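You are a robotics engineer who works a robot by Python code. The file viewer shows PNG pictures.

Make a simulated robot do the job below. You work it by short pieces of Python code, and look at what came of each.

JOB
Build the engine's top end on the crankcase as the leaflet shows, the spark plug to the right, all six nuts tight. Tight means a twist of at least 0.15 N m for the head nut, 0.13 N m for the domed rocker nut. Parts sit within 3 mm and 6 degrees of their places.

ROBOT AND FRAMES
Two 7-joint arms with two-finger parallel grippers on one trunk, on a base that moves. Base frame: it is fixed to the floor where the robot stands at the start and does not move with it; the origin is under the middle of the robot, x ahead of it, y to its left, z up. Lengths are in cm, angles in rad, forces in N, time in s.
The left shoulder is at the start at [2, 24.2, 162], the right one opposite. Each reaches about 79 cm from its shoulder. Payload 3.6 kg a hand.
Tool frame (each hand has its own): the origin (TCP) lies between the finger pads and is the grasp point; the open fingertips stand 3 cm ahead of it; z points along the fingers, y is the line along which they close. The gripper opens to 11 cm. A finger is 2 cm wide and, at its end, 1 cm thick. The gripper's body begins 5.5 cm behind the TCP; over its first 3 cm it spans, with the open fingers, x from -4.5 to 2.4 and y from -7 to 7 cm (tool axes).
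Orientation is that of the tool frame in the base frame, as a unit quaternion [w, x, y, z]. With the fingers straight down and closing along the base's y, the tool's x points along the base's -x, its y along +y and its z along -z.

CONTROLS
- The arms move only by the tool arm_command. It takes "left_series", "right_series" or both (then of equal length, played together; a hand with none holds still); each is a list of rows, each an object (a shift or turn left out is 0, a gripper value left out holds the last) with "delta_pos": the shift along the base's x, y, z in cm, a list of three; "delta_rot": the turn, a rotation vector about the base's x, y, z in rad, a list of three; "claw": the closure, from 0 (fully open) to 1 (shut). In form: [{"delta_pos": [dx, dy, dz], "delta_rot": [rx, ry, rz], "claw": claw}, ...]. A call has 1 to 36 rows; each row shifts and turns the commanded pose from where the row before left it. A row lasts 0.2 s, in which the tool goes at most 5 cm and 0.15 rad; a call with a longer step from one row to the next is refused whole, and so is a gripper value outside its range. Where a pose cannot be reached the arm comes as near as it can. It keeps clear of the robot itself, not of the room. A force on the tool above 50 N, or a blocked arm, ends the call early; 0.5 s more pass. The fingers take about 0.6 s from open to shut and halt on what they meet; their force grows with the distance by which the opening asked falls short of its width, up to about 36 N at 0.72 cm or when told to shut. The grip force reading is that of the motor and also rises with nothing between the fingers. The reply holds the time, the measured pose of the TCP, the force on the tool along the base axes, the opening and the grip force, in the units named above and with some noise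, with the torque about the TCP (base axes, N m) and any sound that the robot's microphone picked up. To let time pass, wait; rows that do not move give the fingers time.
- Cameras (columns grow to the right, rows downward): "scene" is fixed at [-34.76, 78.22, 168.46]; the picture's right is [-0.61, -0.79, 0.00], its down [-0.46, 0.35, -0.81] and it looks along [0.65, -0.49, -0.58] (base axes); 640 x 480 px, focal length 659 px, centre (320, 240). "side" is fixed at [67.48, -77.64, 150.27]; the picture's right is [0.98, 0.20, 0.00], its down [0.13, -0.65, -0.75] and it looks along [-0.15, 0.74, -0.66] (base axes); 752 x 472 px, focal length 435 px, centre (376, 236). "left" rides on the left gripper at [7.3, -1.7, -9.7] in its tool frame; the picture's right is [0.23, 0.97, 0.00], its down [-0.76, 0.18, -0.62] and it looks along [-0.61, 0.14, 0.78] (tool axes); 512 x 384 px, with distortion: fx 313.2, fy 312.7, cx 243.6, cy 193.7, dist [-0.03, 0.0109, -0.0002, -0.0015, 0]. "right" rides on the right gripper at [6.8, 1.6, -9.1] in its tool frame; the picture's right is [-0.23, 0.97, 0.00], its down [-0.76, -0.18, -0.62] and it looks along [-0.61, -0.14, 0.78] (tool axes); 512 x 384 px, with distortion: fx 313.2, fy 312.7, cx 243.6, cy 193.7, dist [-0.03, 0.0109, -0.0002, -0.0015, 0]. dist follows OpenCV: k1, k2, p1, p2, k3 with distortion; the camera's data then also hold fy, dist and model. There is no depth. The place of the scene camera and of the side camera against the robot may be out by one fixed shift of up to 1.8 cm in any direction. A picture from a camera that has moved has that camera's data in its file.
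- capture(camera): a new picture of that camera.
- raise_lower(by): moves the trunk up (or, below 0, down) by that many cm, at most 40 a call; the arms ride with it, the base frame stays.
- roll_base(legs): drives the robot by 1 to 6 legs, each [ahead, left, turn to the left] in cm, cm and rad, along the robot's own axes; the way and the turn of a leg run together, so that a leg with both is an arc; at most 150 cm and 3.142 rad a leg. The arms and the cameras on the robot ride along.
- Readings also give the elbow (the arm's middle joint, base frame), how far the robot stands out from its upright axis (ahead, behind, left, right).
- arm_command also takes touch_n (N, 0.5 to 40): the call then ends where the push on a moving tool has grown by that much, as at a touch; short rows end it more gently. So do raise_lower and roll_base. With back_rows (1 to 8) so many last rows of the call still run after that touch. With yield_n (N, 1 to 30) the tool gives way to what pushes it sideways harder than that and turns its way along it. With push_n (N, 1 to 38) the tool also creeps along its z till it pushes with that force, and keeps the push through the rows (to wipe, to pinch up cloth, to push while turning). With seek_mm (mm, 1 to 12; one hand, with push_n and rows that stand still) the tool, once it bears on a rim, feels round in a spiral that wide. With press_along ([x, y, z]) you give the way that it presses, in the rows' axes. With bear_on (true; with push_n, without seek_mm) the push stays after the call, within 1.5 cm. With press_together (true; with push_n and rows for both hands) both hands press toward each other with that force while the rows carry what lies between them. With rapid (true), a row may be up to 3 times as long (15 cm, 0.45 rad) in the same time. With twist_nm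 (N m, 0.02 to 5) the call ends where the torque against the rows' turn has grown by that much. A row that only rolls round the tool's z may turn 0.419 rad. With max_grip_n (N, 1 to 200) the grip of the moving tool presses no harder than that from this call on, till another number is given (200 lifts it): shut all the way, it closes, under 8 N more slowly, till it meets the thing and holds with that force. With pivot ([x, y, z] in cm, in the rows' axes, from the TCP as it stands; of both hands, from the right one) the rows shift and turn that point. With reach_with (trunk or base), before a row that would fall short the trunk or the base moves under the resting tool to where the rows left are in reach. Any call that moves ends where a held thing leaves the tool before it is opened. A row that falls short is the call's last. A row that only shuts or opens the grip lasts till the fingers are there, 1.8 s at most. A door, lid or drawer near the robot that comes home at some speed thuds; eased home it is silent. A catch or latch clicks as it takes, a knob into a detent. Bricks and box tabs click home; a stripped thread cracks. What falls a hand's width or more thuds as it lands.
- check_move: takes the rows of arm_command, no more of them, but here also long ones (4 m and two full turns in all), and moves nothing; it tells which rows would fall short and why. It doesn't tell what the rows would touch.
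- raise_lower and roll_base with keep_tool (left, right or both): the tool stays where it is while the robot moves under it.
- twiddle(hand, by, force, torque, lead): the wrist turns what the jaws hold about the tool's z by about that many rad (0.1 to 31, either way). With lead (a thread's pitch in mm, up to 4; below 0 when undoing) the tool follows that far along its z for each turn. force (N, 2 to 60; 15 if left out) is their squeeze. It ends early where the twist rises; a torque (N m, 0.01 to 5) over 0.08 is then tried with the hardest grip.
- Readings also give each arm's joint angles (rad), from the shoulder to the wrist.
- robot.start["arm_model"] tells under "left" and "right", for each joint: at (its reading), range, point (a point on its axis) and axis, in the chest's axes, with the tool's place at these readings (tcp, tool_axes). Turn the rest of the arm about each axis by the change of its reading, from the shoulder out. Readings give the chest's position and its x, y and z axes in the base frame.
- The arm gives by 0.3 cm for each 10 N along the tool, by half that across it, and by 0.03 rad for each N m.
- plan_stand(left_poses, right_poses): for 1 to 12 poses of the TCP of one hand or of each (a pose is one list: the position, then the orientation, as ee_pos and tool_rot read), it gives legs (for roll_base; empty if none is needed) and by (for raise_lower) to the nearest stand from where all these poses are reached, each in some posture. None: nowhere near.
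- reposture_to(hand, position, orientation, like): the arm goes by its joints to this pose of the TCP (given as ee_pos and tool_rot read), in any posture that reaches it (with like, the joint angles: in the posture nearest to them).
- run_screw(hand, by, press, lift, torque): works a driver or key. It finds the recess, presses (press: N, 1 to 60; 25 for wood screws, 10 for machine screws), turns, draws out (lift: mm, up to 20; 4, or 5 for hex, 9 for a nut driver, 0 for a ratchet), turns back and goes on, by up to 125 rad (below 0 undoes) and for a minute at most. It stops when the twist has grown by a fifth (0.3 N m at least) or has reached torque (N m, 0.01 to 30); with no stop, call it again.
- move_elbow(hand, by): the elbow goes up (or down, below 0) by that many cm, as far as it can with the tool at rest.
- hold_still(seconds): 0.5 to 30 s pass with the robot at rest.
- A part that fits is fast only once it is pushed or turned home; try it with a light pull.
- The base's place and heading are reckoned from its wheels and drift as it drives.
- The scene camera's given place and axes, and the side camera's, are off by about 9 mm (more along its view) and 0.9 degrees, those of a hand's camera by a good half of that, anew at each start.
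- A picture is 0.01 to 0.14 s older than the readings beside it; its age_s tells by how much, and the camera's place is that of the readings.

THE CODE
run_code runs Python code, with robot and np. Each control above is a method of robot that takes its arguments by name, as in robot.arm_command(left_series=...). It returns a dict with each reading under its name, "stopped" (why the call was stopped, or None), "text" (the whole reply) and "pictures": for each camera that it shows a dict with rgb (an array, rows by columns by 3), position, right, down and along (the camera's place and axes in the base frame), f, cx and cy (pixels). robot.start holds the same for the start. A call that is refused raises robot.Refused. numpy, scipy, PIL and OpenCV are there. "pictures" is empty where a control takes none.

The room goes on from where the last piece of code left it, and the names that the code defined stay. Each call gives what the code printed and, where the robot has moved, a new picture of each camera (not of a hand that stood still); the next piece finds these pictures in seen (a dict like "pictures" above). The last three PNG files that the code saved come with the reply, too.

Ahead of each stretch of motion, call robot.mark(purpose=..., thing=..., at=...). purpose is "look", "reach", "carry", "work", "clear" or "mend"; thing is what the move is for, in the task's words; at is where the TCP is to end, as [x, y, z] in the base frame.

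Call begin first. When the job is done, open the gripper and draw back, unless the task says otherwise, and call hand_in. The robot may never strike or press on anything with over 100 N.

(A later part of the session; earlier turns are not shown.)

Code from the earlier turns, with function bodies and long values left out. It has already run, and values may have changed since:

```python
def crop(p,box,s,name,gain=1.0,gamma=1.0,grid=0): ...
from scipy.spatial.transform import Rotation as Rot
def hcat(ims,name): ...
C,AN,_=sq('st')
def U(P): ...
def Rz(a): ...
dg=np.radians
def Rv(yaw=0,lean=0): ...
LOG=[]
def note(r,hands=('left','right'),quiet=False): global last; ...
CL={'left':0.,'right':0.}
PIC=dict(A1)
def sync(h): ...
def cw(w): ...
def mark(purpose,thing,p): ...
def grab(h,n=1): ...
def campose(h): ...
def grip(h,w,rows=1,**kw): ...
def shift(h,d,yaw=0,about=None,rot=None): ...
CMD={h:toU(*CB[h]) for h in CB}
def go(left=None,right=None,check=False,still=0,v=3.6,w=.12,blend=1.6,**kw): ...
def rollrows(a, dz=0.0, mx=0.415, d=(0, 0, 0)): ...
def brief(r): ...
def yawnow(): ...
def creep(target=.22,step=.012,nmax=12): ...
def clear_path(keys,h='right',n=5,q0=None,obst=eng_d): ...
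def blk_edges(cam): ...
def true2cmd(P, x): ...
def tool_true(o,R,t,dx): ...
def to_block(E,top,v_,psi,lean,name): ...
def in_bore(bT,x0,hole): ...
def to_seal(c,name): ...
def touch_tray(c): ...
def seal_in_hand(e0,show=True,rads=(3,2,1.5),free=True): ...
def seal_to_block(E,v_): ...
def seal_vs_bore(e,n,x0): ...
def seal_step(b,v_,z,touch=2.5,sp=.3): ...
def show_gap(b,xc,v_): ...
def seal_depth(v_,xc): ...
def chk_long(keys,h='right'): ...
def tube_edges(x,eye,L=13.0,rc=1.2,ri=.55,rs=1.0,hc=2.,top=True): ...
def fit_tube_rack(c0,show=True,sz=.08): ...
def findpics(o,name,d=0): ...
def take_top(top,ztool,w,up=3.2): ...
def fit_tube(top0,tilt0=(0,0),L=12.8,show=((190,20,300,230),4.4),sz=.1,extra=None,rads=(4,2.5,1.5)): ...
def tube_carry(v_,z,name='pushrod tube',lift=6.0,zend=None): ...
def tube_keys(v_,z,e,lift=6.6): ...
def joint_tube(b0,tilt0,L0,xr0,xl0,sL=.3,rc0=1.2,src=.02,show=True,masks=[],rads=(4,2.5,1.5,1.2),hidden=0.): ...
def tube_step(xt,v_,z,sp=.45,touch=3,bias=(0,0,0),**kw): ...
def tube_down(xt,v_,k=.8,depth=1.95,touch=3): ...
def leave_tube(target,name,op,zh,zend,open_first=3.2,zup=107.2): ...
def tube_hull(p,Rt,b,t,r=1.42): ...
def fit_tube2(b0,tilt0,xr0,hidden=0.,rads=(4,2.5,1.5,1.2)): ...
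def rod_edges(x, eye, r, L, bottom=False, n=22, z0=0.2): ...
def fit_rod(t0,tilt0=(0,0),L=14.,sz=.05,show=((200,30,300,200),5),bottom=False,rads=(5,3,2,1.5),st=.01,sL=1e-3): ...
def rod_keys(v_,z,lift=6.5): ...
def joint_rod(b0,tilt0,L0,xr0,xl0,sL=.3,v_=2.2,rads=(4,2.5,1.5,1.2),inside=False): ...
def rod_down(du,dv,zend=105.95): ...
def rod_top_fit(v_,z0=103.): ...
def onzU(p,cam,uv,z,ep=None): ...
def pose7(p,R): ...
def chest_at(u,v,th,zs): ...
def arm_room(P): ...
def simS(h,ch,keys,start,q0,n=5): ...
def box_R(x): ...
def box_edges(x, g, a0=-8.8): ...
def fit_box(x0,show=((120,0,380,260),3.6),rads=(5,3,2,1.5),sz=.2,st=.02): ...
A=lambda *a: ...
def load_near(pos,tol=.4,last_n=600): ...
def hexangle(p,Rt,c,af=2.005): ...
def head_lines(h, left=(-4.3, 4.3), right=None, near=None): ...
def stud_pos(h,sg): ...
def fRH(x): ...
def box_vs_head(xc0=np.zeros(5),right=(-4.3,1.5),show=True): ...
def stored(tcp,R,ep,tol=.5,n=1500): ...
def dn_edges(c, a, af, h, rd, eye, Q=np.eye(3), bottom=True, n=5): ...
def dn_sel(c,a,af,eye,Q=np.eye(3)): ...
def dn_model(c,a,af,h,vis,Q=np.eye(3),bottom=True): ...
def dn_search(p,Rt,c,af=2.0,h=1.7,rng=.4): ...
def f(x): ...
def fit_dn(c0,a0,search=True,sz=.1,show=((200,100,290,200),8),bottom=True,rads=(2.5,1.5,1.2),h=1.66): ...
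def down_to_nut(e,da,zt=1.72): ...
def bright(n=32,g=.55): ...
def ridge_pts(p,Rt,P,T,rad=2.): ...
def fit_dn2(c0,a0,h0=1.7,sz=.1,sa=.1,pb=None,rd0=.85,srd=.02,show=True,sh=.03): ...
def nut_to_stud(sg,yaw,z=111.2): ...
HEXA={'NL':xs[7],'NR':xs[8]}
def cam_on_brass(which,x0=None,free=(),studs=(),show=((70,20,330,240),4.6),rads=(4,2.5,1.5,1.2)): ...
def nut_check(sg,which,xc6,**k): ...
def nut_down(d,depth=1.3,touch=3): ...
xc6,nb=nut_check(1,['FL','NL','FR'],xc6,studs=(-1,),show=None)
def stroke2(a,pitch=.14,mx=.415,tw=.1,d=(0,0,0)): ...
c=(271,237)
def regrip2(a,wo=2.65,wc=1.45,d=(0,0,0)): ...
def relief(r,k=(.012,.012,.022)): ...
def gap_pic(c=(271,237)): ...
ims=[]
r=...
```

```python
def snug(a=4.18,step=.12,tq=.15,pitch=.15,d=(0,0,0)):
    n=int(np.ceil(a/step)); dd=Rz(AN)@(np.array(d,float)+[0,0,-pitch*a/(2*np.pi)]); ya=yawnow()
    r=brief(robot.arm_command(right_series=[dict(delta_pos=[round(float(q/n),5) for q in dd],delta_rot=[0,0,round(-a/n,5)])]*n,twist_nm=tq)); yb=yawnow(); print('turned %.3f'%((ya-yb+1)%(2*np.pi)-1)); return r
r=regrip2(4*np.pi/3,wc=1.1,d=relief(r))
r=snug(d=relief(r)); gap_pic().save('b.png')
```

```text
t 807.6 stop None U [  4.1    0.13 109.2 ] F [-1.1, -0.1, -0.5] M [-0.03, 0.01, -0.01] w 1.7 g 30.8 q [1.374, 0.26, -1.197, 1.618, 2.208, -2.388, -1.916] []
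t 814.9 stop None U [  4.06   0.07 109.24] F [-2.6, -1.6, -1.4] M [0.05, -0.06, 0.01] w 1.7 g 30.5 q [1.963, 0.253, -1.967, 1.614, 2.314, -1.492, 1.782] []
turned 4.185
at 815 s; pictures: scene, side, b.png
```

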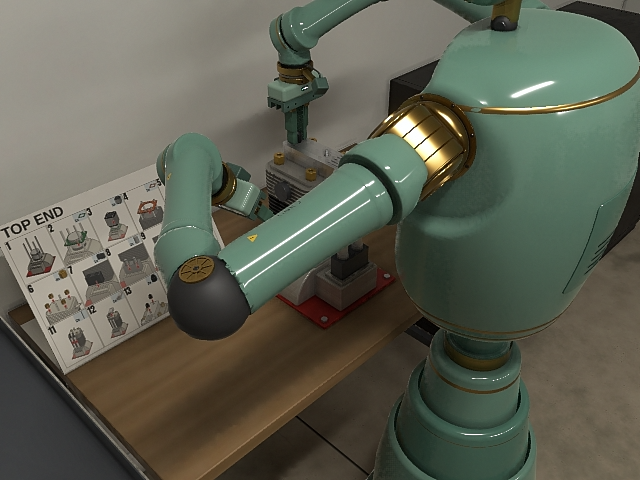

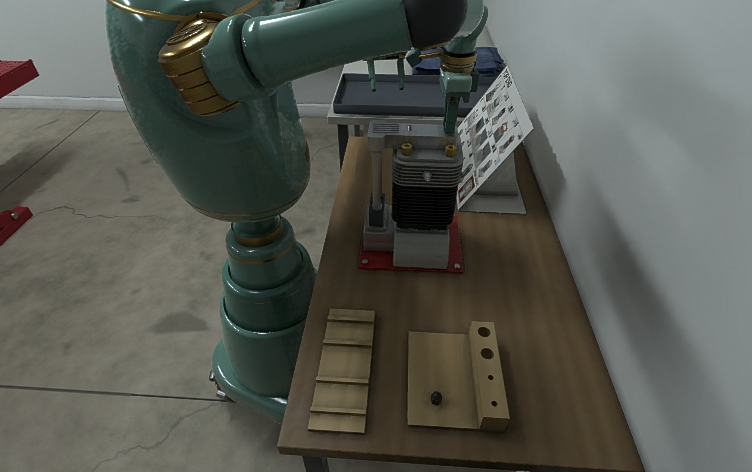

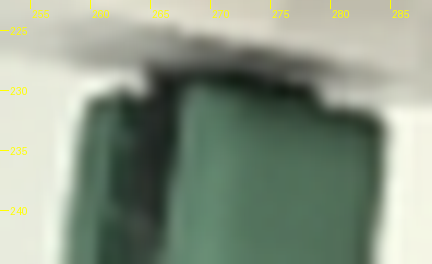

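```python
r=regrip2(4*np.pi/3,wc=1.1,d=relief(r)+[0,0,.12])
r=snug(step=.118,d=relief(r)); gap_pic().save('b.png'); print(r['text'][-400:])
```

```text
t 818.8 stop None U [  4.08   0.13 109.36] F [-1.1, -1.5, 0.0] M [0.05, -0.01, -0.02] w 1.7 g 30.9 q [1.372, 0.255, -1.19, 1.613, 2.22, -2.407, -1.913] []
t 826.4 stop None U [  4.1   -0.04 109.38] F [-3.2, -2.5, 0.0] M [-0.06, -0.04, 0.02] w 1.7 g 30.7 q [1.957, 0.257, -1.958, 1.618, 2.306, -1.501, 1.778] []
turned 4.179
01, 1.778]
right_elbow: [61.26, -19.64, 136.41]
right joints allow a turn about the tool's z of: [1.745, -5.585]
trunk travel left (down, up): [-39.4, 36.9]
robot x, y, heading: [19.89, -1.25, 0.286]
stands out: [51.1, 29.3, 61.1, 36.3]
chest position: [22.42, -0.32, 128.12]
chest axes: [[0.9562, 0.2824, -0.0768], [-0.2833, 0.959, 0.0], [0.0737, 0.0218, 0.997]]
stops so far: 1, the hardest at 63 N
at 826 s; pictures: scene, side, b.png
```

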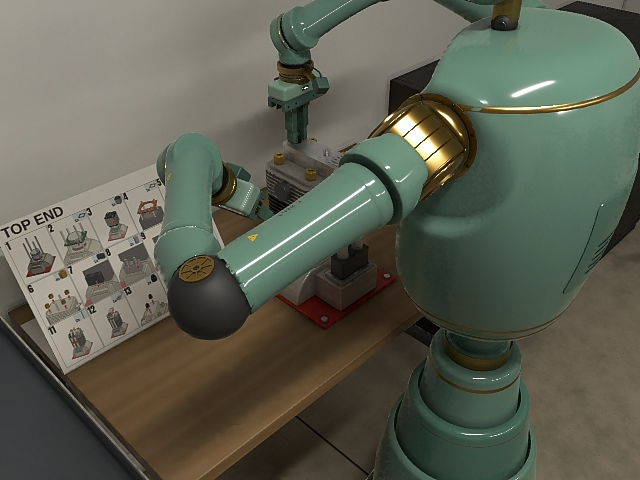

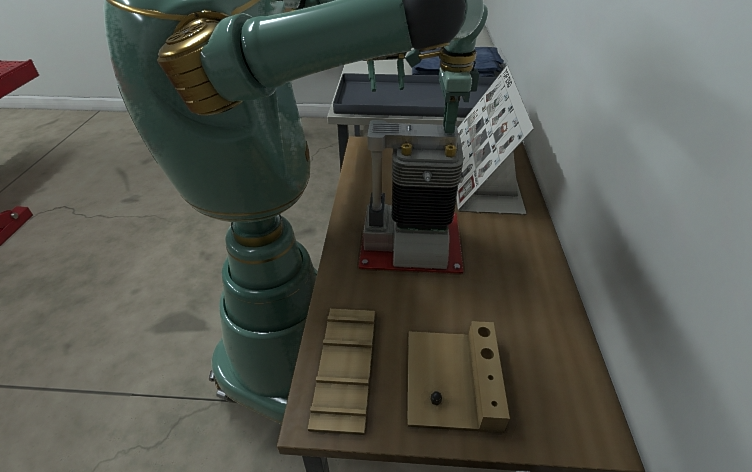

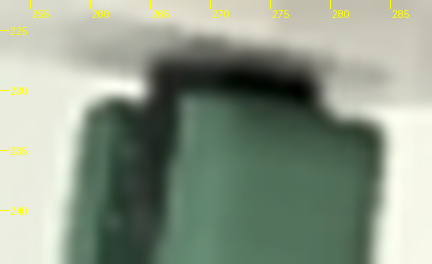

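```python
r=snug(a=.7,step=.05,tq=.17,d=relief(r)); gap_pic().save('b.png')
```

```text
t 828.5 stop stopped in row 7 (right hand): the torque grew by the amount asked; the commanded pose is now the measured one U [  4.1   -0.03 109.38] F [-1.5, -2.7, 0.0] M [0.01, -0.02, -0.08] w 1.7 g 30.5 q [2.002, 0.236, -2.021, 1.614, 2.337, -1.438, 2.054] []
turned 0.321
at 829 s; pictures: scene, right, side, b.png
```

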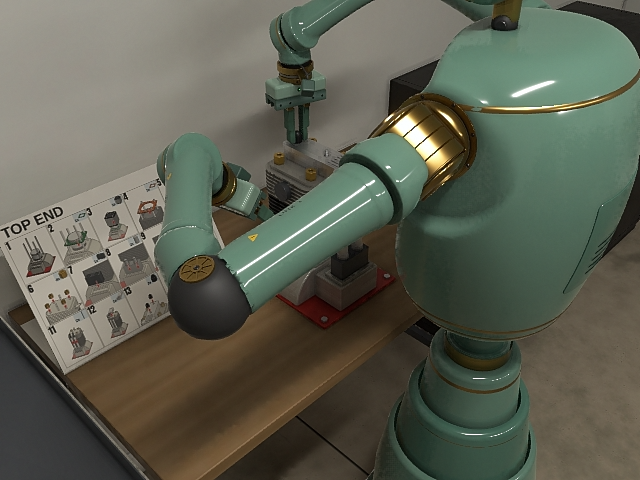

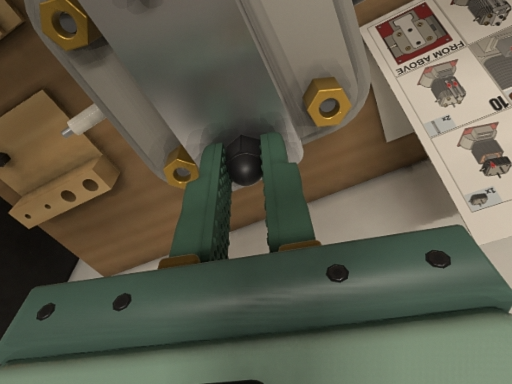

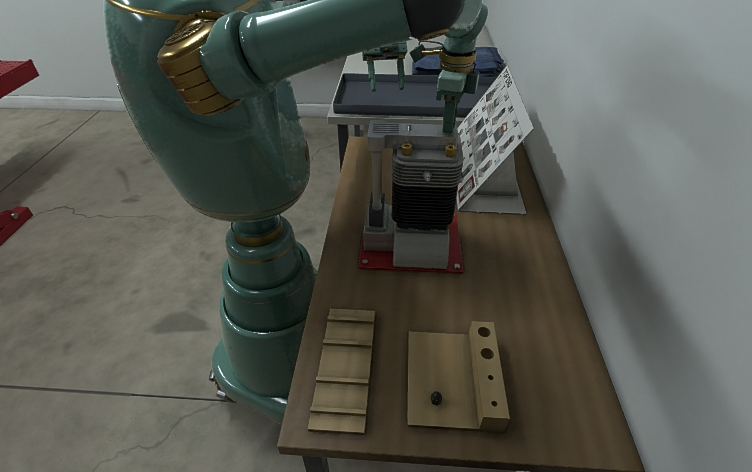

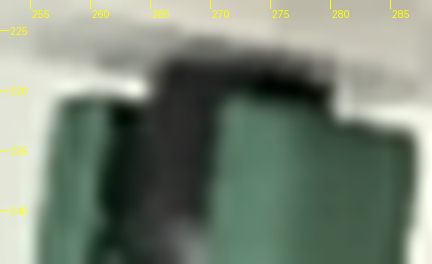

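```python
r=creep(target=.22,step=.014,nmax=12)
r=brief(robot.arm_command(right_series=[dict(delta_pos=[0,0,0])]*4))
```

```text
cmd 0.014 Mz 0.15 q7 2.058 t 829.0 None
  cmd 0.028 Mz 0.22 q7 2.066 t 829.4 None
t 830.2 stop None U [  4.1   -0.03 109.38] F [-0.8, -0.8, 2.2] M [-0.02, -0.11, 0.13] w 1.7 g 31.0 q [2.004, 0.234, -2.025, 1.614, 2.339, -1.435, 2.07] []
at 830 s; pictures: scene, side
```

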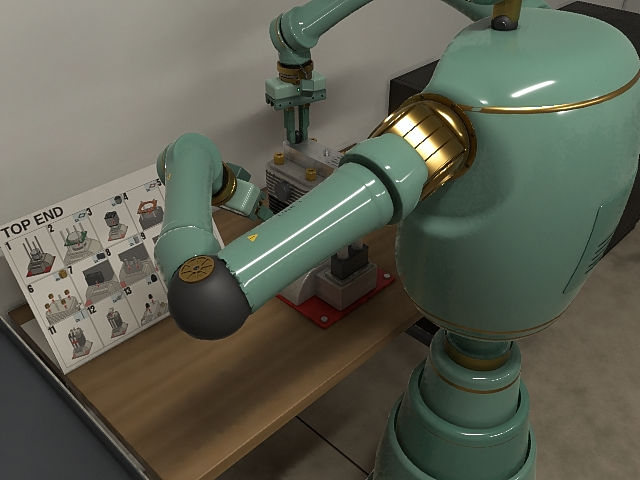

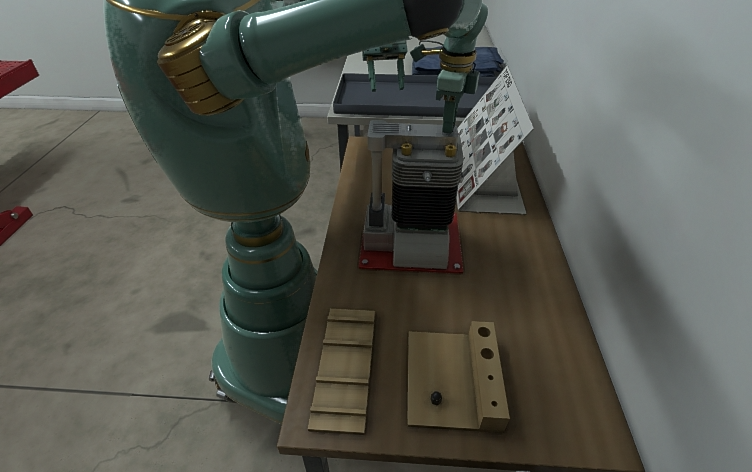

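```python
def settle(target=.2,step=.02,n=6):
    for i in range(n):
        r=brief(robot.arm_command(right_series=[dict(delta_pos=[0,0,0],delta_rot=[0,0,-step])]+[dict(delta_pos=[0,0,0])]*4))
        if r['right_moment'][2]>=target or r['stopped']: break
    return r
r=settle(.2,.02,4); print([l for l in r['text'].split('\n') if 'mean' in l or 'moment' in l])
```

```text
t 831.3 stop None U [  4.1   -0.03 109.38] F [0.6, 0.2, 1.8] M [-0.04, -0.02, 0.15] w 1.7 g 30.6 q [2.009, 0.234, -2.028, 1.616, 2.34, -1.429, 2.089] []
t 832.4 stop None U [  4.11  -0.04 109.38] F [-2.8, -0.7, -0.6] M [0.05, -0.08, 0.2] w 1.7 g 30.2 q [2.011, 0.23, -2.032, 1.613, 2.346, -1.426, 2.105] []
['left_mean force: [0.23, 0.12, 0.12]', 'left_moment: [-0.02, -0.02, 0.04]', 'right_mean force: [-1.17, -0.61, -0.12]', 'right_moment: [0.05, -0.08, 0.2]']
at 832 s; pictures: scene, side
```

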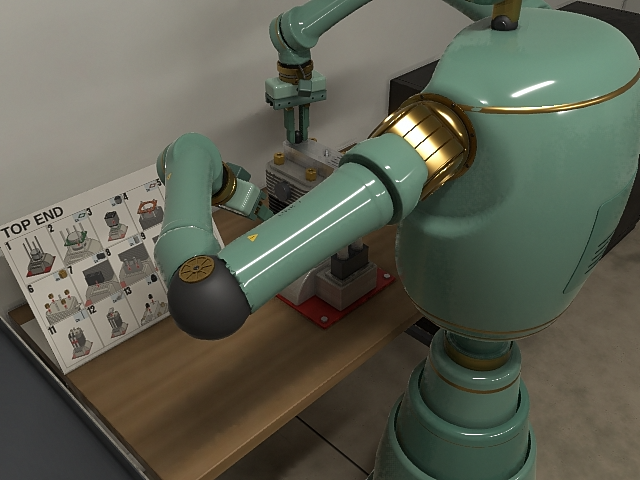

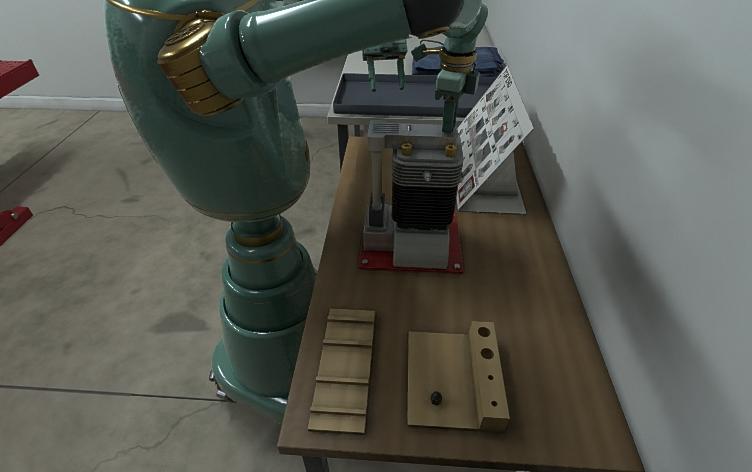

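```python
r=settle(.2,.03,1)
ms=[]
for i in range(3):
    r=robot.hold_still(seconds=.5); note(r,quiet=True); ms.append(r['right_moment'][2])
print(ms,[l for l in r['text'].split('\n') if 'sound' in l or 'crack' in l])
```

```text
t 833.5 stop None U [  4.11  -0.03 109.38] F [-0.7, -0.6, 0.0] M [-0.02, -0.01, 0.13] w 1.7 g 31.6 q [2.014, 0.229, -2.037, 1.611, 2.349, -1.422, 2.128] []
[0.19, 0.08, 0.1] []
at 835 s; pictures: scene, side
```

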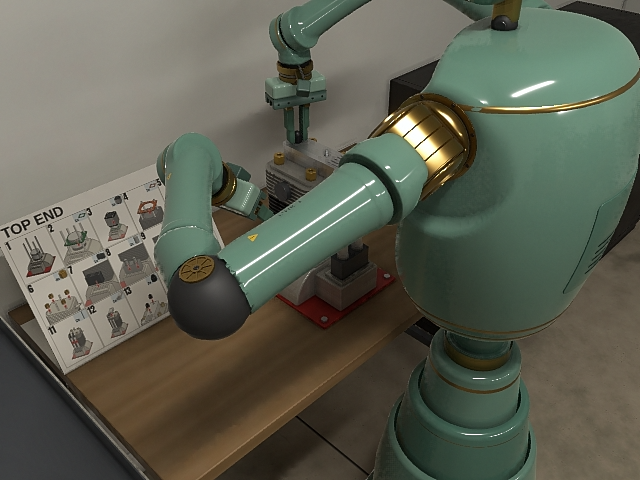

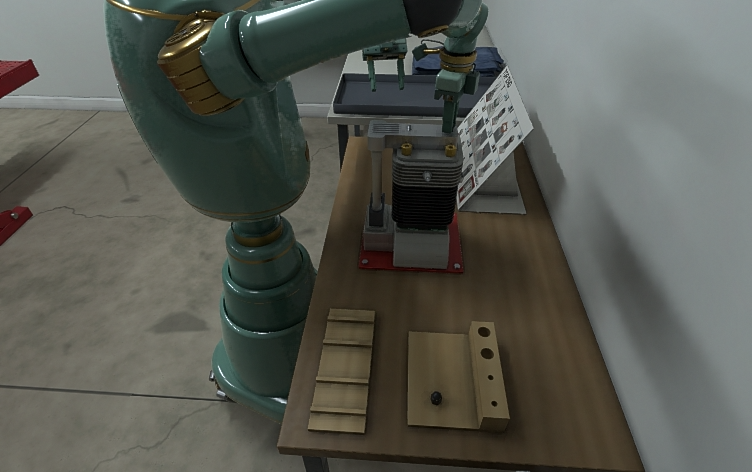

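```python
for r_ in LOG:
    if 'right_moment' in r_ and 'right_ee_pos' in r_ and r_['time']>230 and r_['right_ee_pos'][2]>104 and r_['right_ee_pos'][2]<110 and r_['right_grasp_force']>25 and r_['right_gripper_width']<2.4:
        R=Rot.from_quat(np.roll(r_['right_tool_rot'],-1)).as_matrix()
        print('%.1f'%r_['time'],'yaw %.3f'%np.arctan2(-R[1,0],-R[0,0]),'Mz',r_['right_moment'][2],'w',r_['right_gripper_width'],'g',r_['right_grasp_force'],np.round(U(r_['right_ee_pos'])[:2]),(r_['stopped'] or '')[:60])
```

```text
419.5 yaw -2.710 Mz -0.04 w 1.9 g 35.7 [-4. -5.] 
420.4 yaw -2.722 Mz -0.01 w 1.9 g 35.9 [-5. -5.] stopped in row 2 (right hand): the torque grew by the amount
476.2 yaw -0.327 Mz 0.03 w 1.92 g 36.4 [ 5. -5.] 
479.4 yaw -1.022 Mz 0.07 w 1.92 g 35.7 [ 5. -5.] 
482.5 yaw 2.115 Mz 0.06 w 1.92 g 36.2 [ 5. -5.] 
483.9 yaw 1.905 Mz -0.13 w 1.92 g 36.0 [ 5. -5.] stopped in row 4 (right hand): the torque grew by the amount
484.2 yaw 1.906 Mz -0.06 w 1.92 g 35.2 [ 5. -5.] 
484.8 yaw 1.897 Mz 0.28 w 1.92 g 35.9 [ 5. -5.] 
538.8 yaw 2.745 Mz 0.02 w 1.9 g 35.9 [-5.  5.] 
543.5 yaw 1.377 Mz 0.15 w 1.9 g 36.2 [-4.  5.] stopped in row 20 (right hand): the torque grew by the amoun
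544.0 yaw 1.377 Mz 0.21 w 1.9 g 35.9 [-4.  5.] 
544.4 yaw 1.374 Mz 0.15 w 1.9 g 36.6 [-4.  5.] 
544.8 yaw 1.363 Mz 0.23 w 1.9 g 35.8 [-4.  5.] 
545.2 yaw 1.337 Mz 0.27 w 1.9 g 36.0 [-4.  5.] 
545.6 yaw 1.310 Mz 0.34 w 1.9 g 36.1 [-4.  5.] 
548.9 yaw 1.340 Mz 0.06 w 1.92 g 36.3 [5. 5.] 
549.4 yaw 1.337 Mz 0.2 w 1.92 g 35.6 [5. 5.] 
549.7 yaw 1.331 Mz 0.35 w 1.92 g 35.8 [5. 5.] 
807.6 yaw -1.912 Mz -0.01 w 1.7 g 30.8 [4. 0.] 
814.9 yaw 0.188 Mz 0.01 w 1.7 g 30.5 [4. 0.] 
818.8 yaw -1.902 Mz -0.02 w 1.7 g 30.9 [4. 0.] 
826.4 yaw 0.202 Mz 0.02 w 1.7 g 30.7 [ 4. -0.] 
828.5 yaw -0.118 Mz -0.08 w 1.7 g 30.5 [ 4. -0.] stopped in row 7 (right hand): the torque grew by the amount
829.0 yaw -0.120 Mz 0.15 w 1.7 g 31.5 [ 4. -0.] 
829.4 yaw -0.132 Mz 0.22 w 1.7 g 31.0 [ 4. -0.] 
830.2 yaw -0.138 Mz 0.13 w 1.7 g 31.0 [ 4. -0.] 
831.3 yaw -0.160 Mz 0.15 w 1.7 g 30.6 [ 4. -0.] 
832.4 yaw -0.180 Mz 0.2 w 1.7 g 30.2 [ 4. -0.] 
833.5 yaw -0.206 Mz 0.13 w 1.7 g 31.6 [ 4. -0.] 
834.0 yaw -0.206 Mz 0.19 w 1.7 g 30.9 [ 4. -0.] 
834.5 yaw -0.210 Mz 0.08 w 1.7 g 30.7 [ 4. -0.] 
835.0 yaw -0.210 Mz 0.1 w 1.7 g 30.5 [ 4. -0.]
at 835 s; pictures: none, as the robot has not moved
```

```python
print([(r_['time'],l) for r_ in LOG if r_['time']>775 for l in r_['text'].split('\n') if any(w_ in l for w_ in ('sound','crack','heard','click','thud'))])
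brief(robot.arm_command(right_series=[dict(delta_pos=[0,0,0],claw=1.0)]))
def creep2(target,step=.025,nmax=10):
    ms=[]
    for i in range(nmax):
        r=robot.arm_command(right_series=[dict(delta_pos=[0,0,0],delta_rot=[0,0,-step])]); note(r,quiet=True); R=Rot.from_quat(np.roll(r['right_tool_rot'],-1)).as_matrix(); ms.append(r['right_moment'][2])
        print('yaw %.3f'%np.arctan2(-R[1,0],-R[0,0]),'M',r['right_moment'],'F',r['right_force'],'w',r['right_gripper_width'],'g',r['right_grasp_force'],r['stopped'],[l for l in r['text'].split('\n') if 'sound' in l or 'crack' in l])
        if r['stopped'] or (len(ms)>1 and np.mean(ms[-2:])>=target) or ms[-1]>target+.08: break
    return r
r=creep2(.27,.025,8)
```

```text
[]
t 835.4 stop None U [  4.11  -0.03 109.38] F [-1.8, -1.7, 0.9] M [-0.05, 0.24, 0.14] w 1.7 g 30.3 q [2.014, 0.229, -2.039, 1.611, 2.351, -1.422, 2.129] []
yaw -0.226 M [-0.09, 0.1, 0.34] F [0.0, -0.2, 0.7] w 1.7 g 30.7 None []
yaw -0.251 M [-0.01, 0.05, 0.34] F [-0.4, -1.7, 1.7] w 1.7 g 30.6 None []
at 836 s; pictures: scene, side
```

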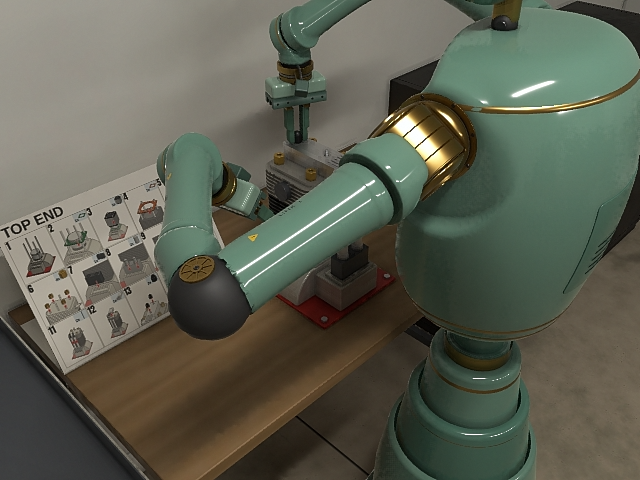

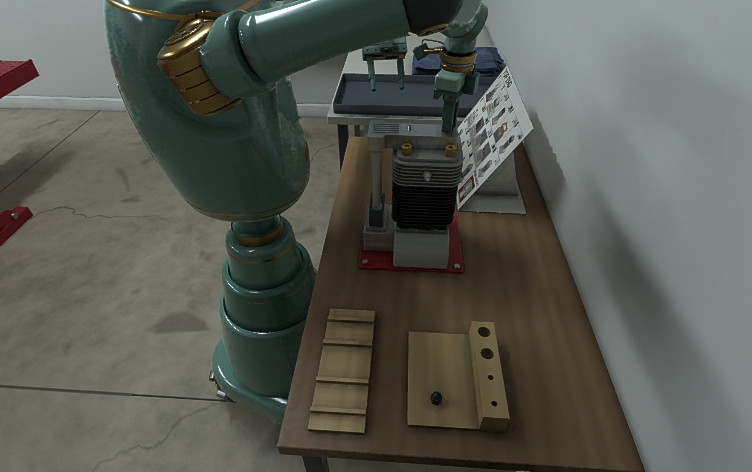

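```python
mark('clear','domed rocker nut',[4.1,0,113])
r=brief(robot.arm_command(right_series=[dict(delta_pos=[0,0,0],claw=cw(2.8))])); grab('right',16); sync('right'); CL['right']=cw(2.8); p0,R0=CMD['right']; y0=np.arctan2(-R0[1,0],-R0[0,0]); print(p0,y0)
crop(PIC['right'],(170,90,320,210),6,'b.png',1.8,.8,10)
c=A(2.674+.3,-45.1+.02); yw=dg(105.1)
keys=[(p0+[0,0,2.2],R0,None,1.6),(p0+[0,-.6,4.2],Rv(y0+.05),None,2.4),([3.5,-14,112.5],Rv(dg(15))),([3,-31,101],Rv(dg(60))),([c[0],c[1]+2,87],Rv(yw)),([c[0],c[1],81],Rv(yw),None,2.2)]
clear_path(keys); r=go(right=keys,check=True,w=.14)
if 'every row' in r['text']:
    mark('reach','domed rocker nut',[c[0],c[1],78.3]); r=go(right=keys,still=2,v=3.5,w=.14); brief(r); grab('right',16); grab('left',12)
    xn,e,da=fit_dn([c[0],c[1],76.5],dg(15.1),search=8,show=None)
    xn,e,da=fit_dn2(np.r_[xn[:2],76.5],xn[3],h0=1.64,sz=.08,rd0=.875,srd=.01)
```

```text
t 837.1 stop None U [  4.15  -0.04 109.38] F [0.3, -0.5, 0.5] M [-0.01, -0.03, -0.02] w 2.82 g 0.1 q [2.021, 0.227, -2.047, 1.613, 2.354, -1.41, 2.175] []
[  4.142   0.058 109.383] -0.39326735779414757
[  4.1   0.1 111.6] e 0.00 [ 2.06  0.23 -2.03  1.6   2.41 -1.45  2.17] el [ -4. -26. 139.] room fore/wrist/body/cam [17.3 16.4  8.3 11. ]
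[  4.1  -0.5 113.6] e 0.00 [ 2.09  0.25 -2.01  1.62  2.44 -1.5   2.13] el [ -4. -27. 140.] room fore/wrist/body/cam [19.5 18.6 10.4 13. ]
[  3.5 -14.  112.5] e 0.00 [ 2.04  0.7  -1.95  1.93  2.3  -1.62  1.52] el [ -7. -40. 137.] room fore/wrist/body/cam [21.  20.1 11.4 13.9]
[  3. -31. 101.] e 0.00 [ 1.74  1.2  -1.95  1.99  1.93 -1.54  0.36] el [-15. -52. 128.] room fore/wrist/body/cam [22.4 21.5 11.8 18. ]
[  3.  -43.1  87. ] e 0.00 [ 1.39  1.26 -1.99  1.62  1.73 -1.07 -0.97] el [-18. -53. 124.] room fore/wrist/body/cam [22.6 21.7 16.7 26.2]
[  3.  -45.1  81. ] e 0.00 [ 1.24  1.16 -2.    1.41  1.75 -0.89 -1.13] el [-16. -51. 121.] room fore/wrist/body/cam [27.1 26.2 26.5 36.6]
23 rows: every row is in reach
t 842.2 stopped: None
  right U [  2.814 -45.259  81.08 ] F [-0.9, -0.5, -0.3] M [0.02, -0.02, -0.04] w 2.82 g 0.1 q [1.21, 1.169, -1.948, 1.41, 1.745, -0.904, -1.138]
  > right joints allow a turn about the tool's z of: [4.189, -1.745]
  > stops so far: 1, the hardest at 63 N
   right cam-pose [  2.905 -45.367  81.04 ] minus cmd [-0.069 -0.287  0.04 ] [ 0.007  0.003 -0.004]
t 842.2 stop None U [  2.81 -45.26  81.08] F [-0.9, -0.5, -0.3] M [0.02, -0.02, -0.04] w 2.82 g 0.1 q [1.21, 1.169, -1.948, 1.41, 1.745, -0.904, -1.138] []
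fit: n 34 med|r| 0.10 px
nut [  2.911 -45.258  76.682   0.268   1.693] in tool [-0.071 -0.039  4.359] hex - tool 0.008 sd [0.006 0.058 0.117 0.014 0.03 ]
n 25 22 med 0.11 nut [  2.908 -45.215  76.534   0.276   1.633   0.876] in tool [-0.112 -0.048  4.507] hex - tool 0.016 sd [0.005 0.04  0.079 0.017 0.022 0.007]
at 842 s; pictures: scene, right, side, b.png, a.png
```

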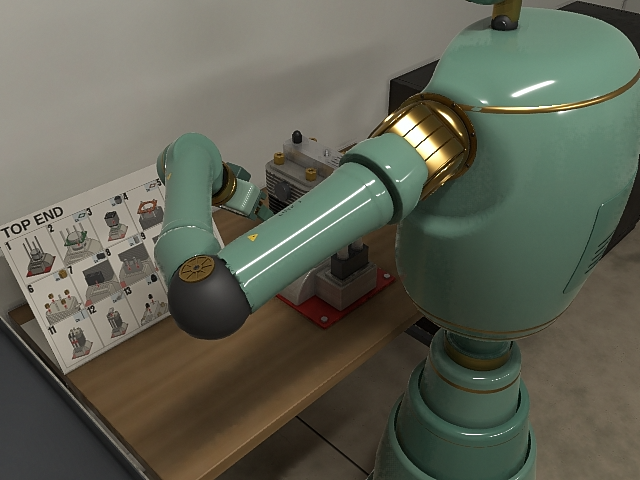

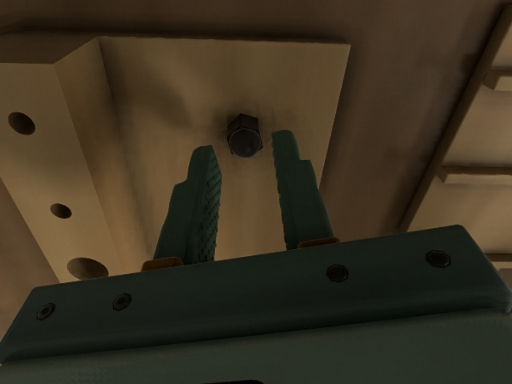

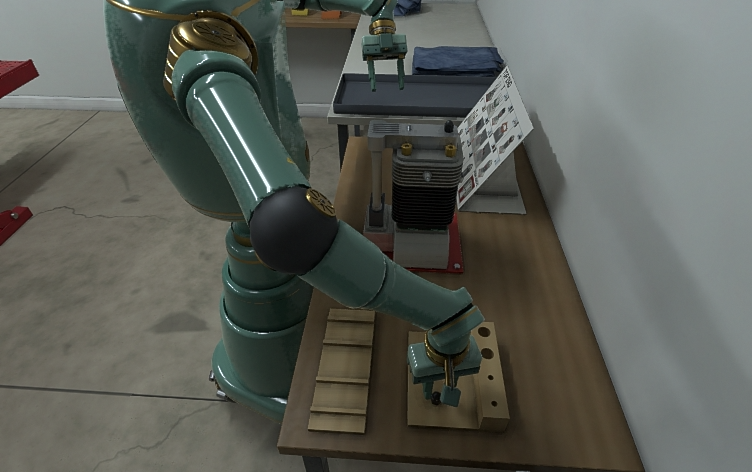

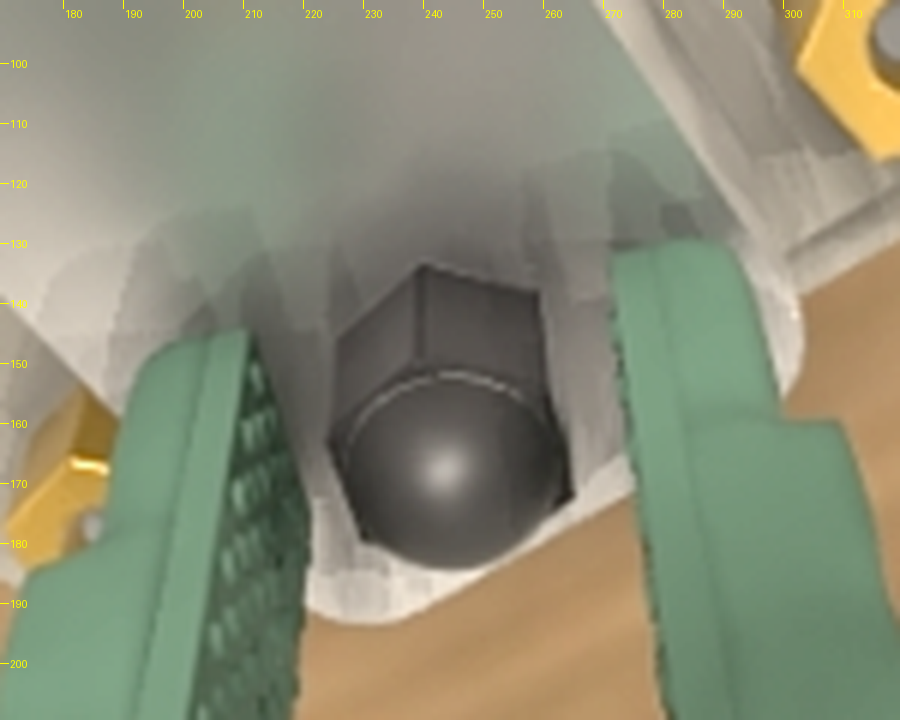

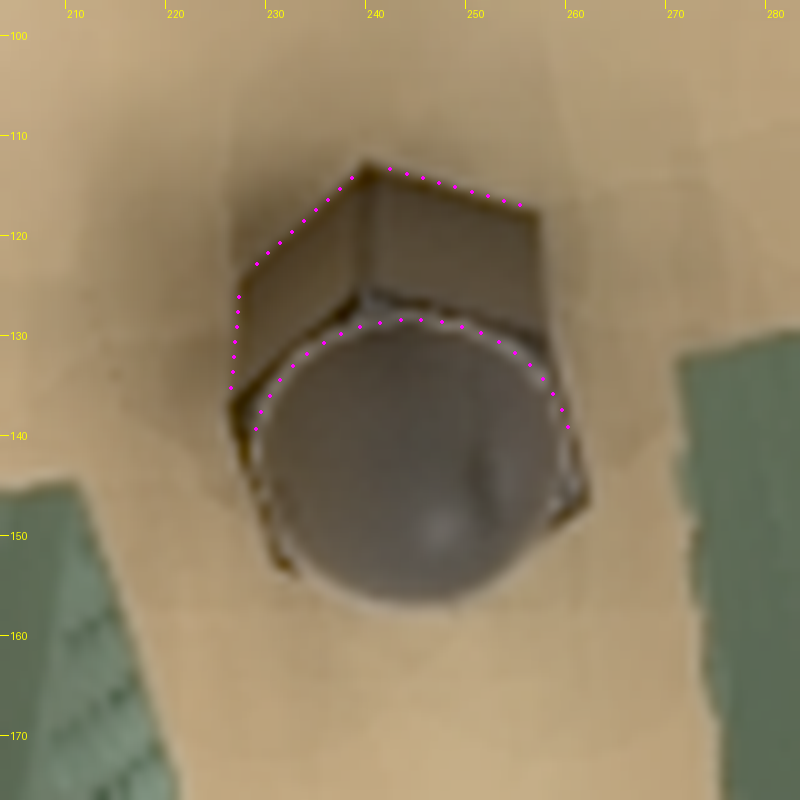

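```python
import inspect
mark('reach','domed rocker nut',[2.93,-45.2,78.3])
r=down_to_nut(e,da,zt=1.78); brief(r)
xn,e,da=fit_dn2(xn[:3],xn[3],h0=1.64,sz=.08,rd0=.875,srd=.01)
```

```text
t 843.8 stopped: None
  right U [  2.99  -44.768  78.16 ] F [0.5, -0.9, 0.7] M [-0.01, 0.03, -0.02] w 2.82 g 0.1 q [1.138, 1.098, -1.937, 1.307, 1.761, -0.841, -1.204]
  > right joints allow a turn about the tool's z of: [4.363, -1.745]
  > stops so far: 1, the hardest at 63 N
   right cam-pose [  3.128 -45.049  78.25 ] minus cmd [ 0.134 -0.143 -0.024] [ 0.007  0.003 -0.006]
t 843.8 stop None U [  2.99 -44.77  78.16] F [0.5, -0.9, 0.7] M [-0.01, 0.03, -0.02] w 2.82 g 0.1 q [1.138, 1.098, -1.937, 1.307, 1.761, -0.841, -1.204] []
n 25 22 med 0.12 nut [  2.93  -45.116  76.541   0.277   1.607   0.877] in tool [0.024 0.207 1.71 ] hex - tool 0.004 sd [0.006 0.046 0.073 0.017 0.024 0.008]
at 844 s; pictures: scene, right, side, a.png
```

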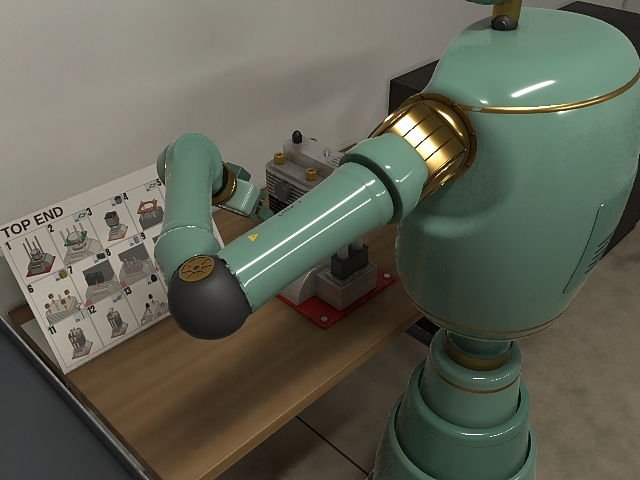

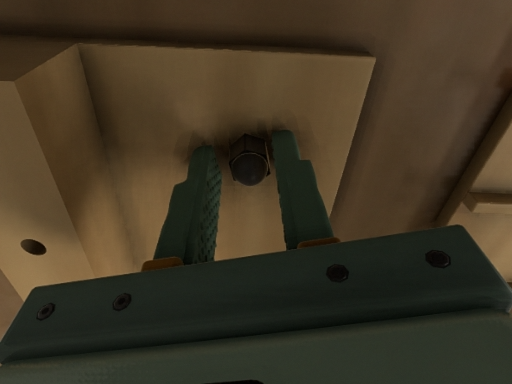

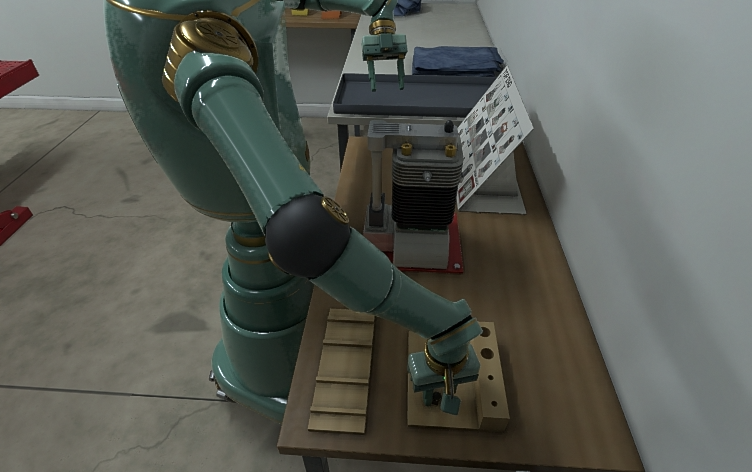

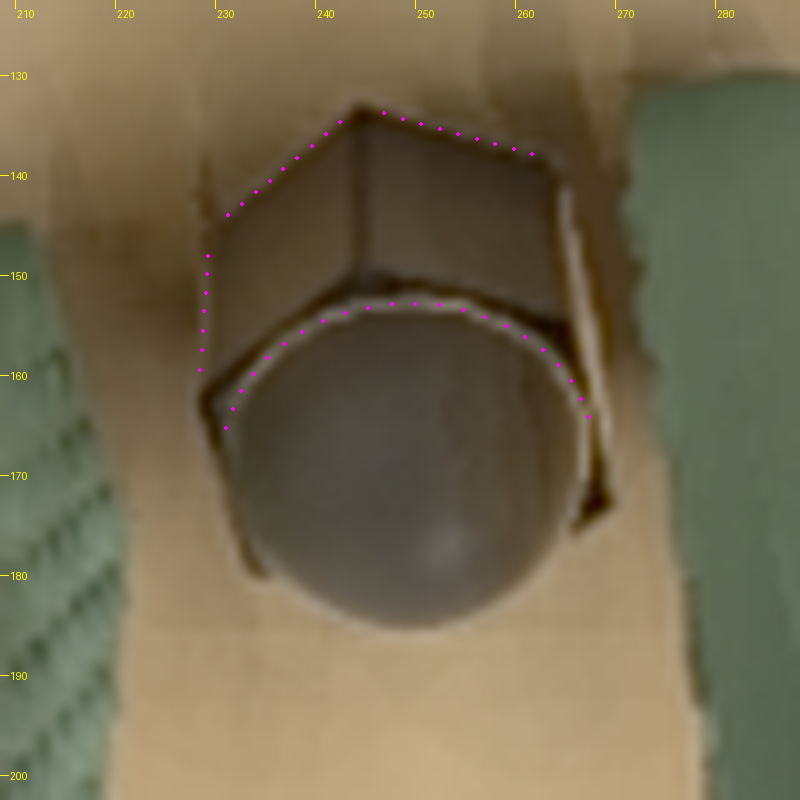

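```python
o,R=campose('right')
r=go(right=[shift('right',R@[e[0]-.03,e[1]-.03,0],yaw=da)+(None,.4)])
r=grip('right',1.42,rows=2); grab('right',16)
o,R=campose('right')
xn,e,da=fit_dn2(o+R@[.04,0,1.72],np.arctan2(R[1,1],R[0,1])-np.pi,h0=1.66,sz=.08,sa=.02,rd0=.875,srd=.01)
```

```text
t 844.7 stopped: None
  right U [  2.791 -45.054  78.21 ] F [0.0, -0.2, 0.2] M [0.03, 0.02, 0.0] w 2.82 g 0.0 q [1.138, 1.107, -1.937, 1.319, 1.752, -0.84, -1.206]
  > right joints allow a turn about the tool's z of: [4.363, -1.745]
  > stops so far: 1, the hardest at 63 N
   right cam-pose [  2.924 -45.097  78.271] minus cmd [ 0.102 -0.148 -0.003] [ 0.006  0.004 -0.001]
t 845.4 stopped: None
  right U [  2.832 -45.05   78.19 ] F [-1.6, -0.1, 1.2] M [0.01, -0.02, -0.03] w 1.75 g 14.3 q [1.138, 1.103, -1.937, 1.316, 1.756, -0.841, -1.208]
  > right joints allow a turn about the tool's z of: [4.363, -1.745]
  > stops so far: 1, the hardest at 63 N
   right cam-pose [  2.967 -45.093  78.261] minus cmd [ 0.145 -0.145 -0.013] [ 0.006  0.004 -0.001]
n 18 16 med 0.10 nut [  2.965 -45.079  76.488  -6.      1.607   0.878] in tool [-0.003 -0.007  1.773] hex - tool 0.001 sd [0.007 0.061 0.098 0.013 0.028 0.01 ]
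at 845 s; pictures: scene, right, side, a.png
```

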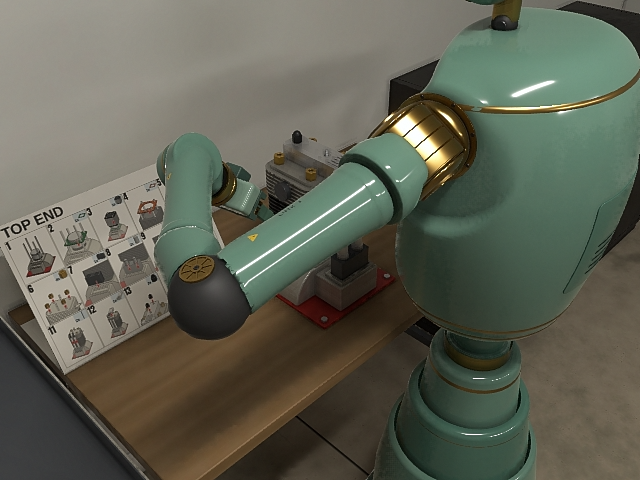

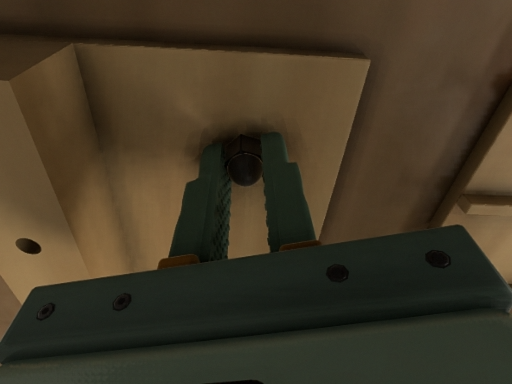

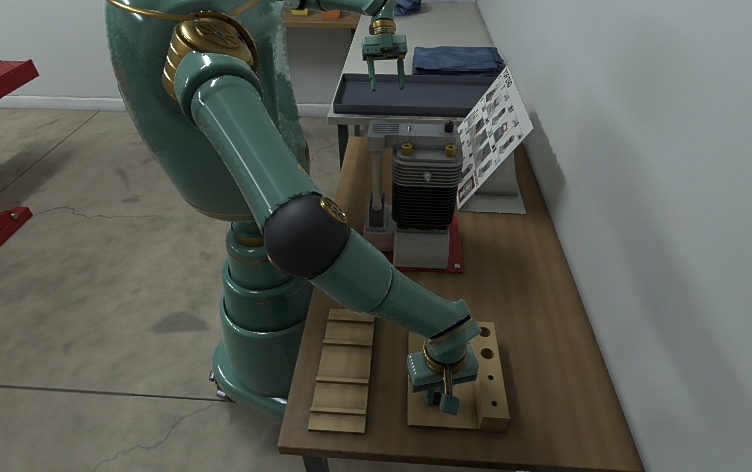

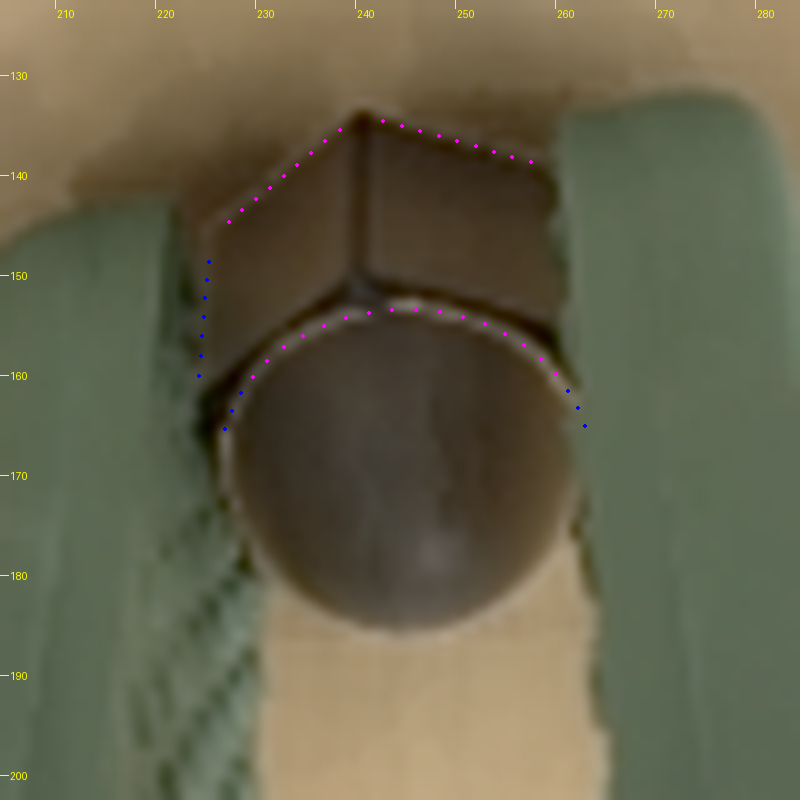

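```python
eN=A(.025,-.005,1.73); HN=1.65
r=nut_to_stud(-1,dg(238))
print(r['text'][:1500])
```

```text
[  2.8 -44.9  83.3] e 0.00 [ 1.25  1.21 -1.93  1.49  1.72 -0.97 -1.1 ] el [-17. -52. 122.] room fore/wrist/body/cam [28.2 27.3 28.3 38.3]
[  2.8 -39.9  94. ] e 0.00 [ 1.48  1.33 -1.87  1.82  1.79 -1.34 -1.14] el [-19. -54. 126.] room fore/wrist/body/cam [26.  25.1 22.4 32.8]
[  1.8 -30.  106. ] e 0.00 [ 1.73  1.23 -1.77  2.08  2.07 -1.75 -1.28] el [-16. -52. 128.] room fore/wrist/body/cam [24.9 24.  15.1 25.3]
[ -1.5 -13.1 113.6] e 0.00 [ 1.86  0.75 -1.66  2.11  2.33 -1.87 -1.42] el [ -6. -42. 133.] room fore/wrist/body/cam [24.1 23.2 13.1 17.5]
[ -4.2  -1.1 113. ] e 0.00 [ 1.77  0.36 -1.57  1.94  2.31 -1.91 -1.74] el [ -2. -30. 132.] room fore/wrist/body/cam [20.5 19.6 11.4 13.6]
[ -4.2  -0.1 111.2] e 0.00 [ 1.71  0.33 -1.57  1.92  2.25 -1.91 -1.8 ] el [ -2. -29. 130.] room fore/wrist/body/cam [18.7 17.8  9.6 12.6]
22 rows: every row is in reach
t 850.3 stopped: None
  right U [ -4.416  -0.034 111.24 ] F [0.2, 0.5, -0.3] M [-0.01, -0.01, 0.0] w 1.75 g 14.9 q [1.742, 0.33, -1.59, 1.925, 2.262, -1.89, -1.801]
  > right joints allow a turn about the tool's z of: [5.76, -1.745]
  > stops so far: 1, the hardest at 63 N
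   right cam-pose [ -4.29   -0.087 111.409] minus cmd [-0.07  -0.029  0.209] [-0.005 -0.001  0.001]
t 850.3 stop None U [ -4.42  -0.03 111.24] F [0.2, 0.5, -0.3] M [-0.01, -0.01, 0.0] w 1.75 g 14.9 q [1.742, 0.33, -1.59, 1.925, 2.262, -1.89, -1.801] []
time: 850.3
left_ee_pos: [47.05, 30.75, 107.3]
left_tool_rot: [0.283, 0.538, 0.769, -0.199]
left_force: [-0.2, 0.0, 0.3]
left_mean force: [0.33, -0.11, 0.51]
left_moment: [0.0, -0.02, -0.03]
left_gripper_width: 6.09
left_grasp_force: 0.1
left_joint angles: [0.686, 1.302, -0.717, 2.211, 2.199, -1.307, -0.447]
left_elbow: [16.35, 54.15, 120.88]
right_ee_pos: [56.36, 6.9, 111.24]
right_tool_rot: [0.003, 0.84, 0.542, 0.0]
right_force: [0.2, 0.5, -0.3]
right_mean force: [-0.39, 0.16, -0.02]
right_moment: [-0.01, -0.01, 0.0]
right_gripper_width: 1.75
right_grasp_force: 14.9
right_joint angles: [1.742, 0.33, -1.59, 1.925, 2.262, -1.89, -1.801]
right_elbow: [62.16, -21.33, 130.32]
right joints allow a turn about the tool's z of: [5.76, -1.745]
trunk travel left (down, up): [-39.4, 36.9]
robot x, y, heading: [19.89, -1.25, 0.286]
stands out: [46.1, 29.3, 61.1, 36.8]
chest position: [22.39, -0.27, 127.96]
chest axes: [[0.9562, 0.2824, -0.0774], [-0.2833, 0.959, 0.0], [0.0743, 0.0219, 0.997]]
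stops so far: 1, the hardest at 63 N
at 850 s; pictures: scene, right, side
```

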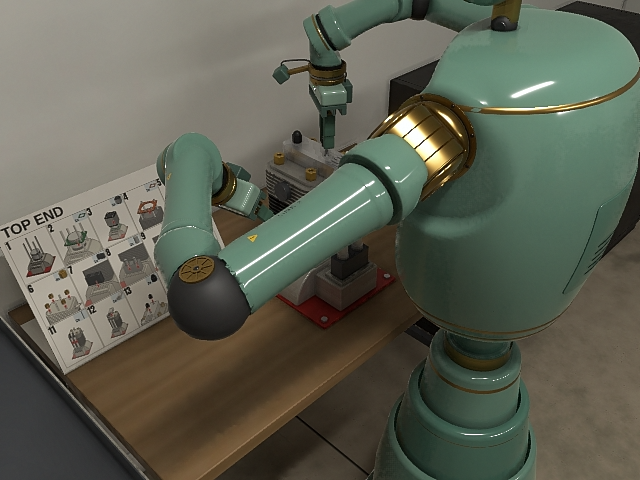

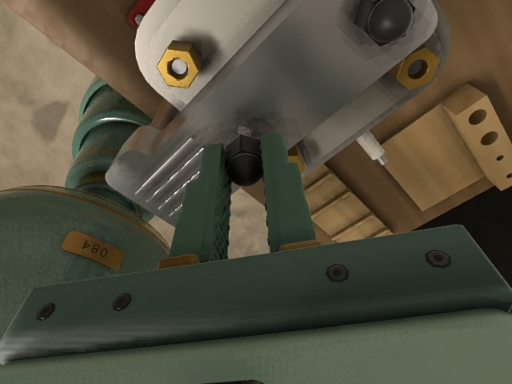

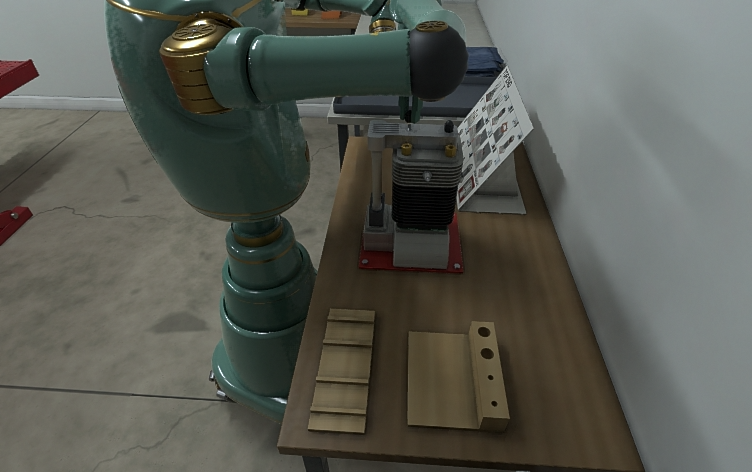

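```python
print(xc6, HEXA)
xc6_old=xc6.copy()
xc6,nb=nut_check(-1,['NL','FR'],xc6,studs=())
```

```text
[ 0.114 -0.206 -0.017  0.001  0.002 -0.011] {'NL': np.float64(-0.3913026029943497), 'NR': np.float64(-0.23021561558752457), 'FL': np.float64(-0.35222952617694336), 'FR': np.float64(0.2020324459379712)}
fit: n 88 med|r| 0.20 px
cam [ 0.162 -0.202 -0.115  0.001  0.004 -0.012] sd [0.063 0.051 0.025 0.003 0.003 0.001] tcp [ -4.237  -0.21  111.31 ] axis [-0.002 -0.004 -1.   ]
nut bottom [ -4.236  -0.2   107.93 ] err [-0.016 -0.142]
[[209.273 225.293]
 [207.433 233.053]
 [207.901 233.058]]
at 850 s; pictures: a.png, b.png
```

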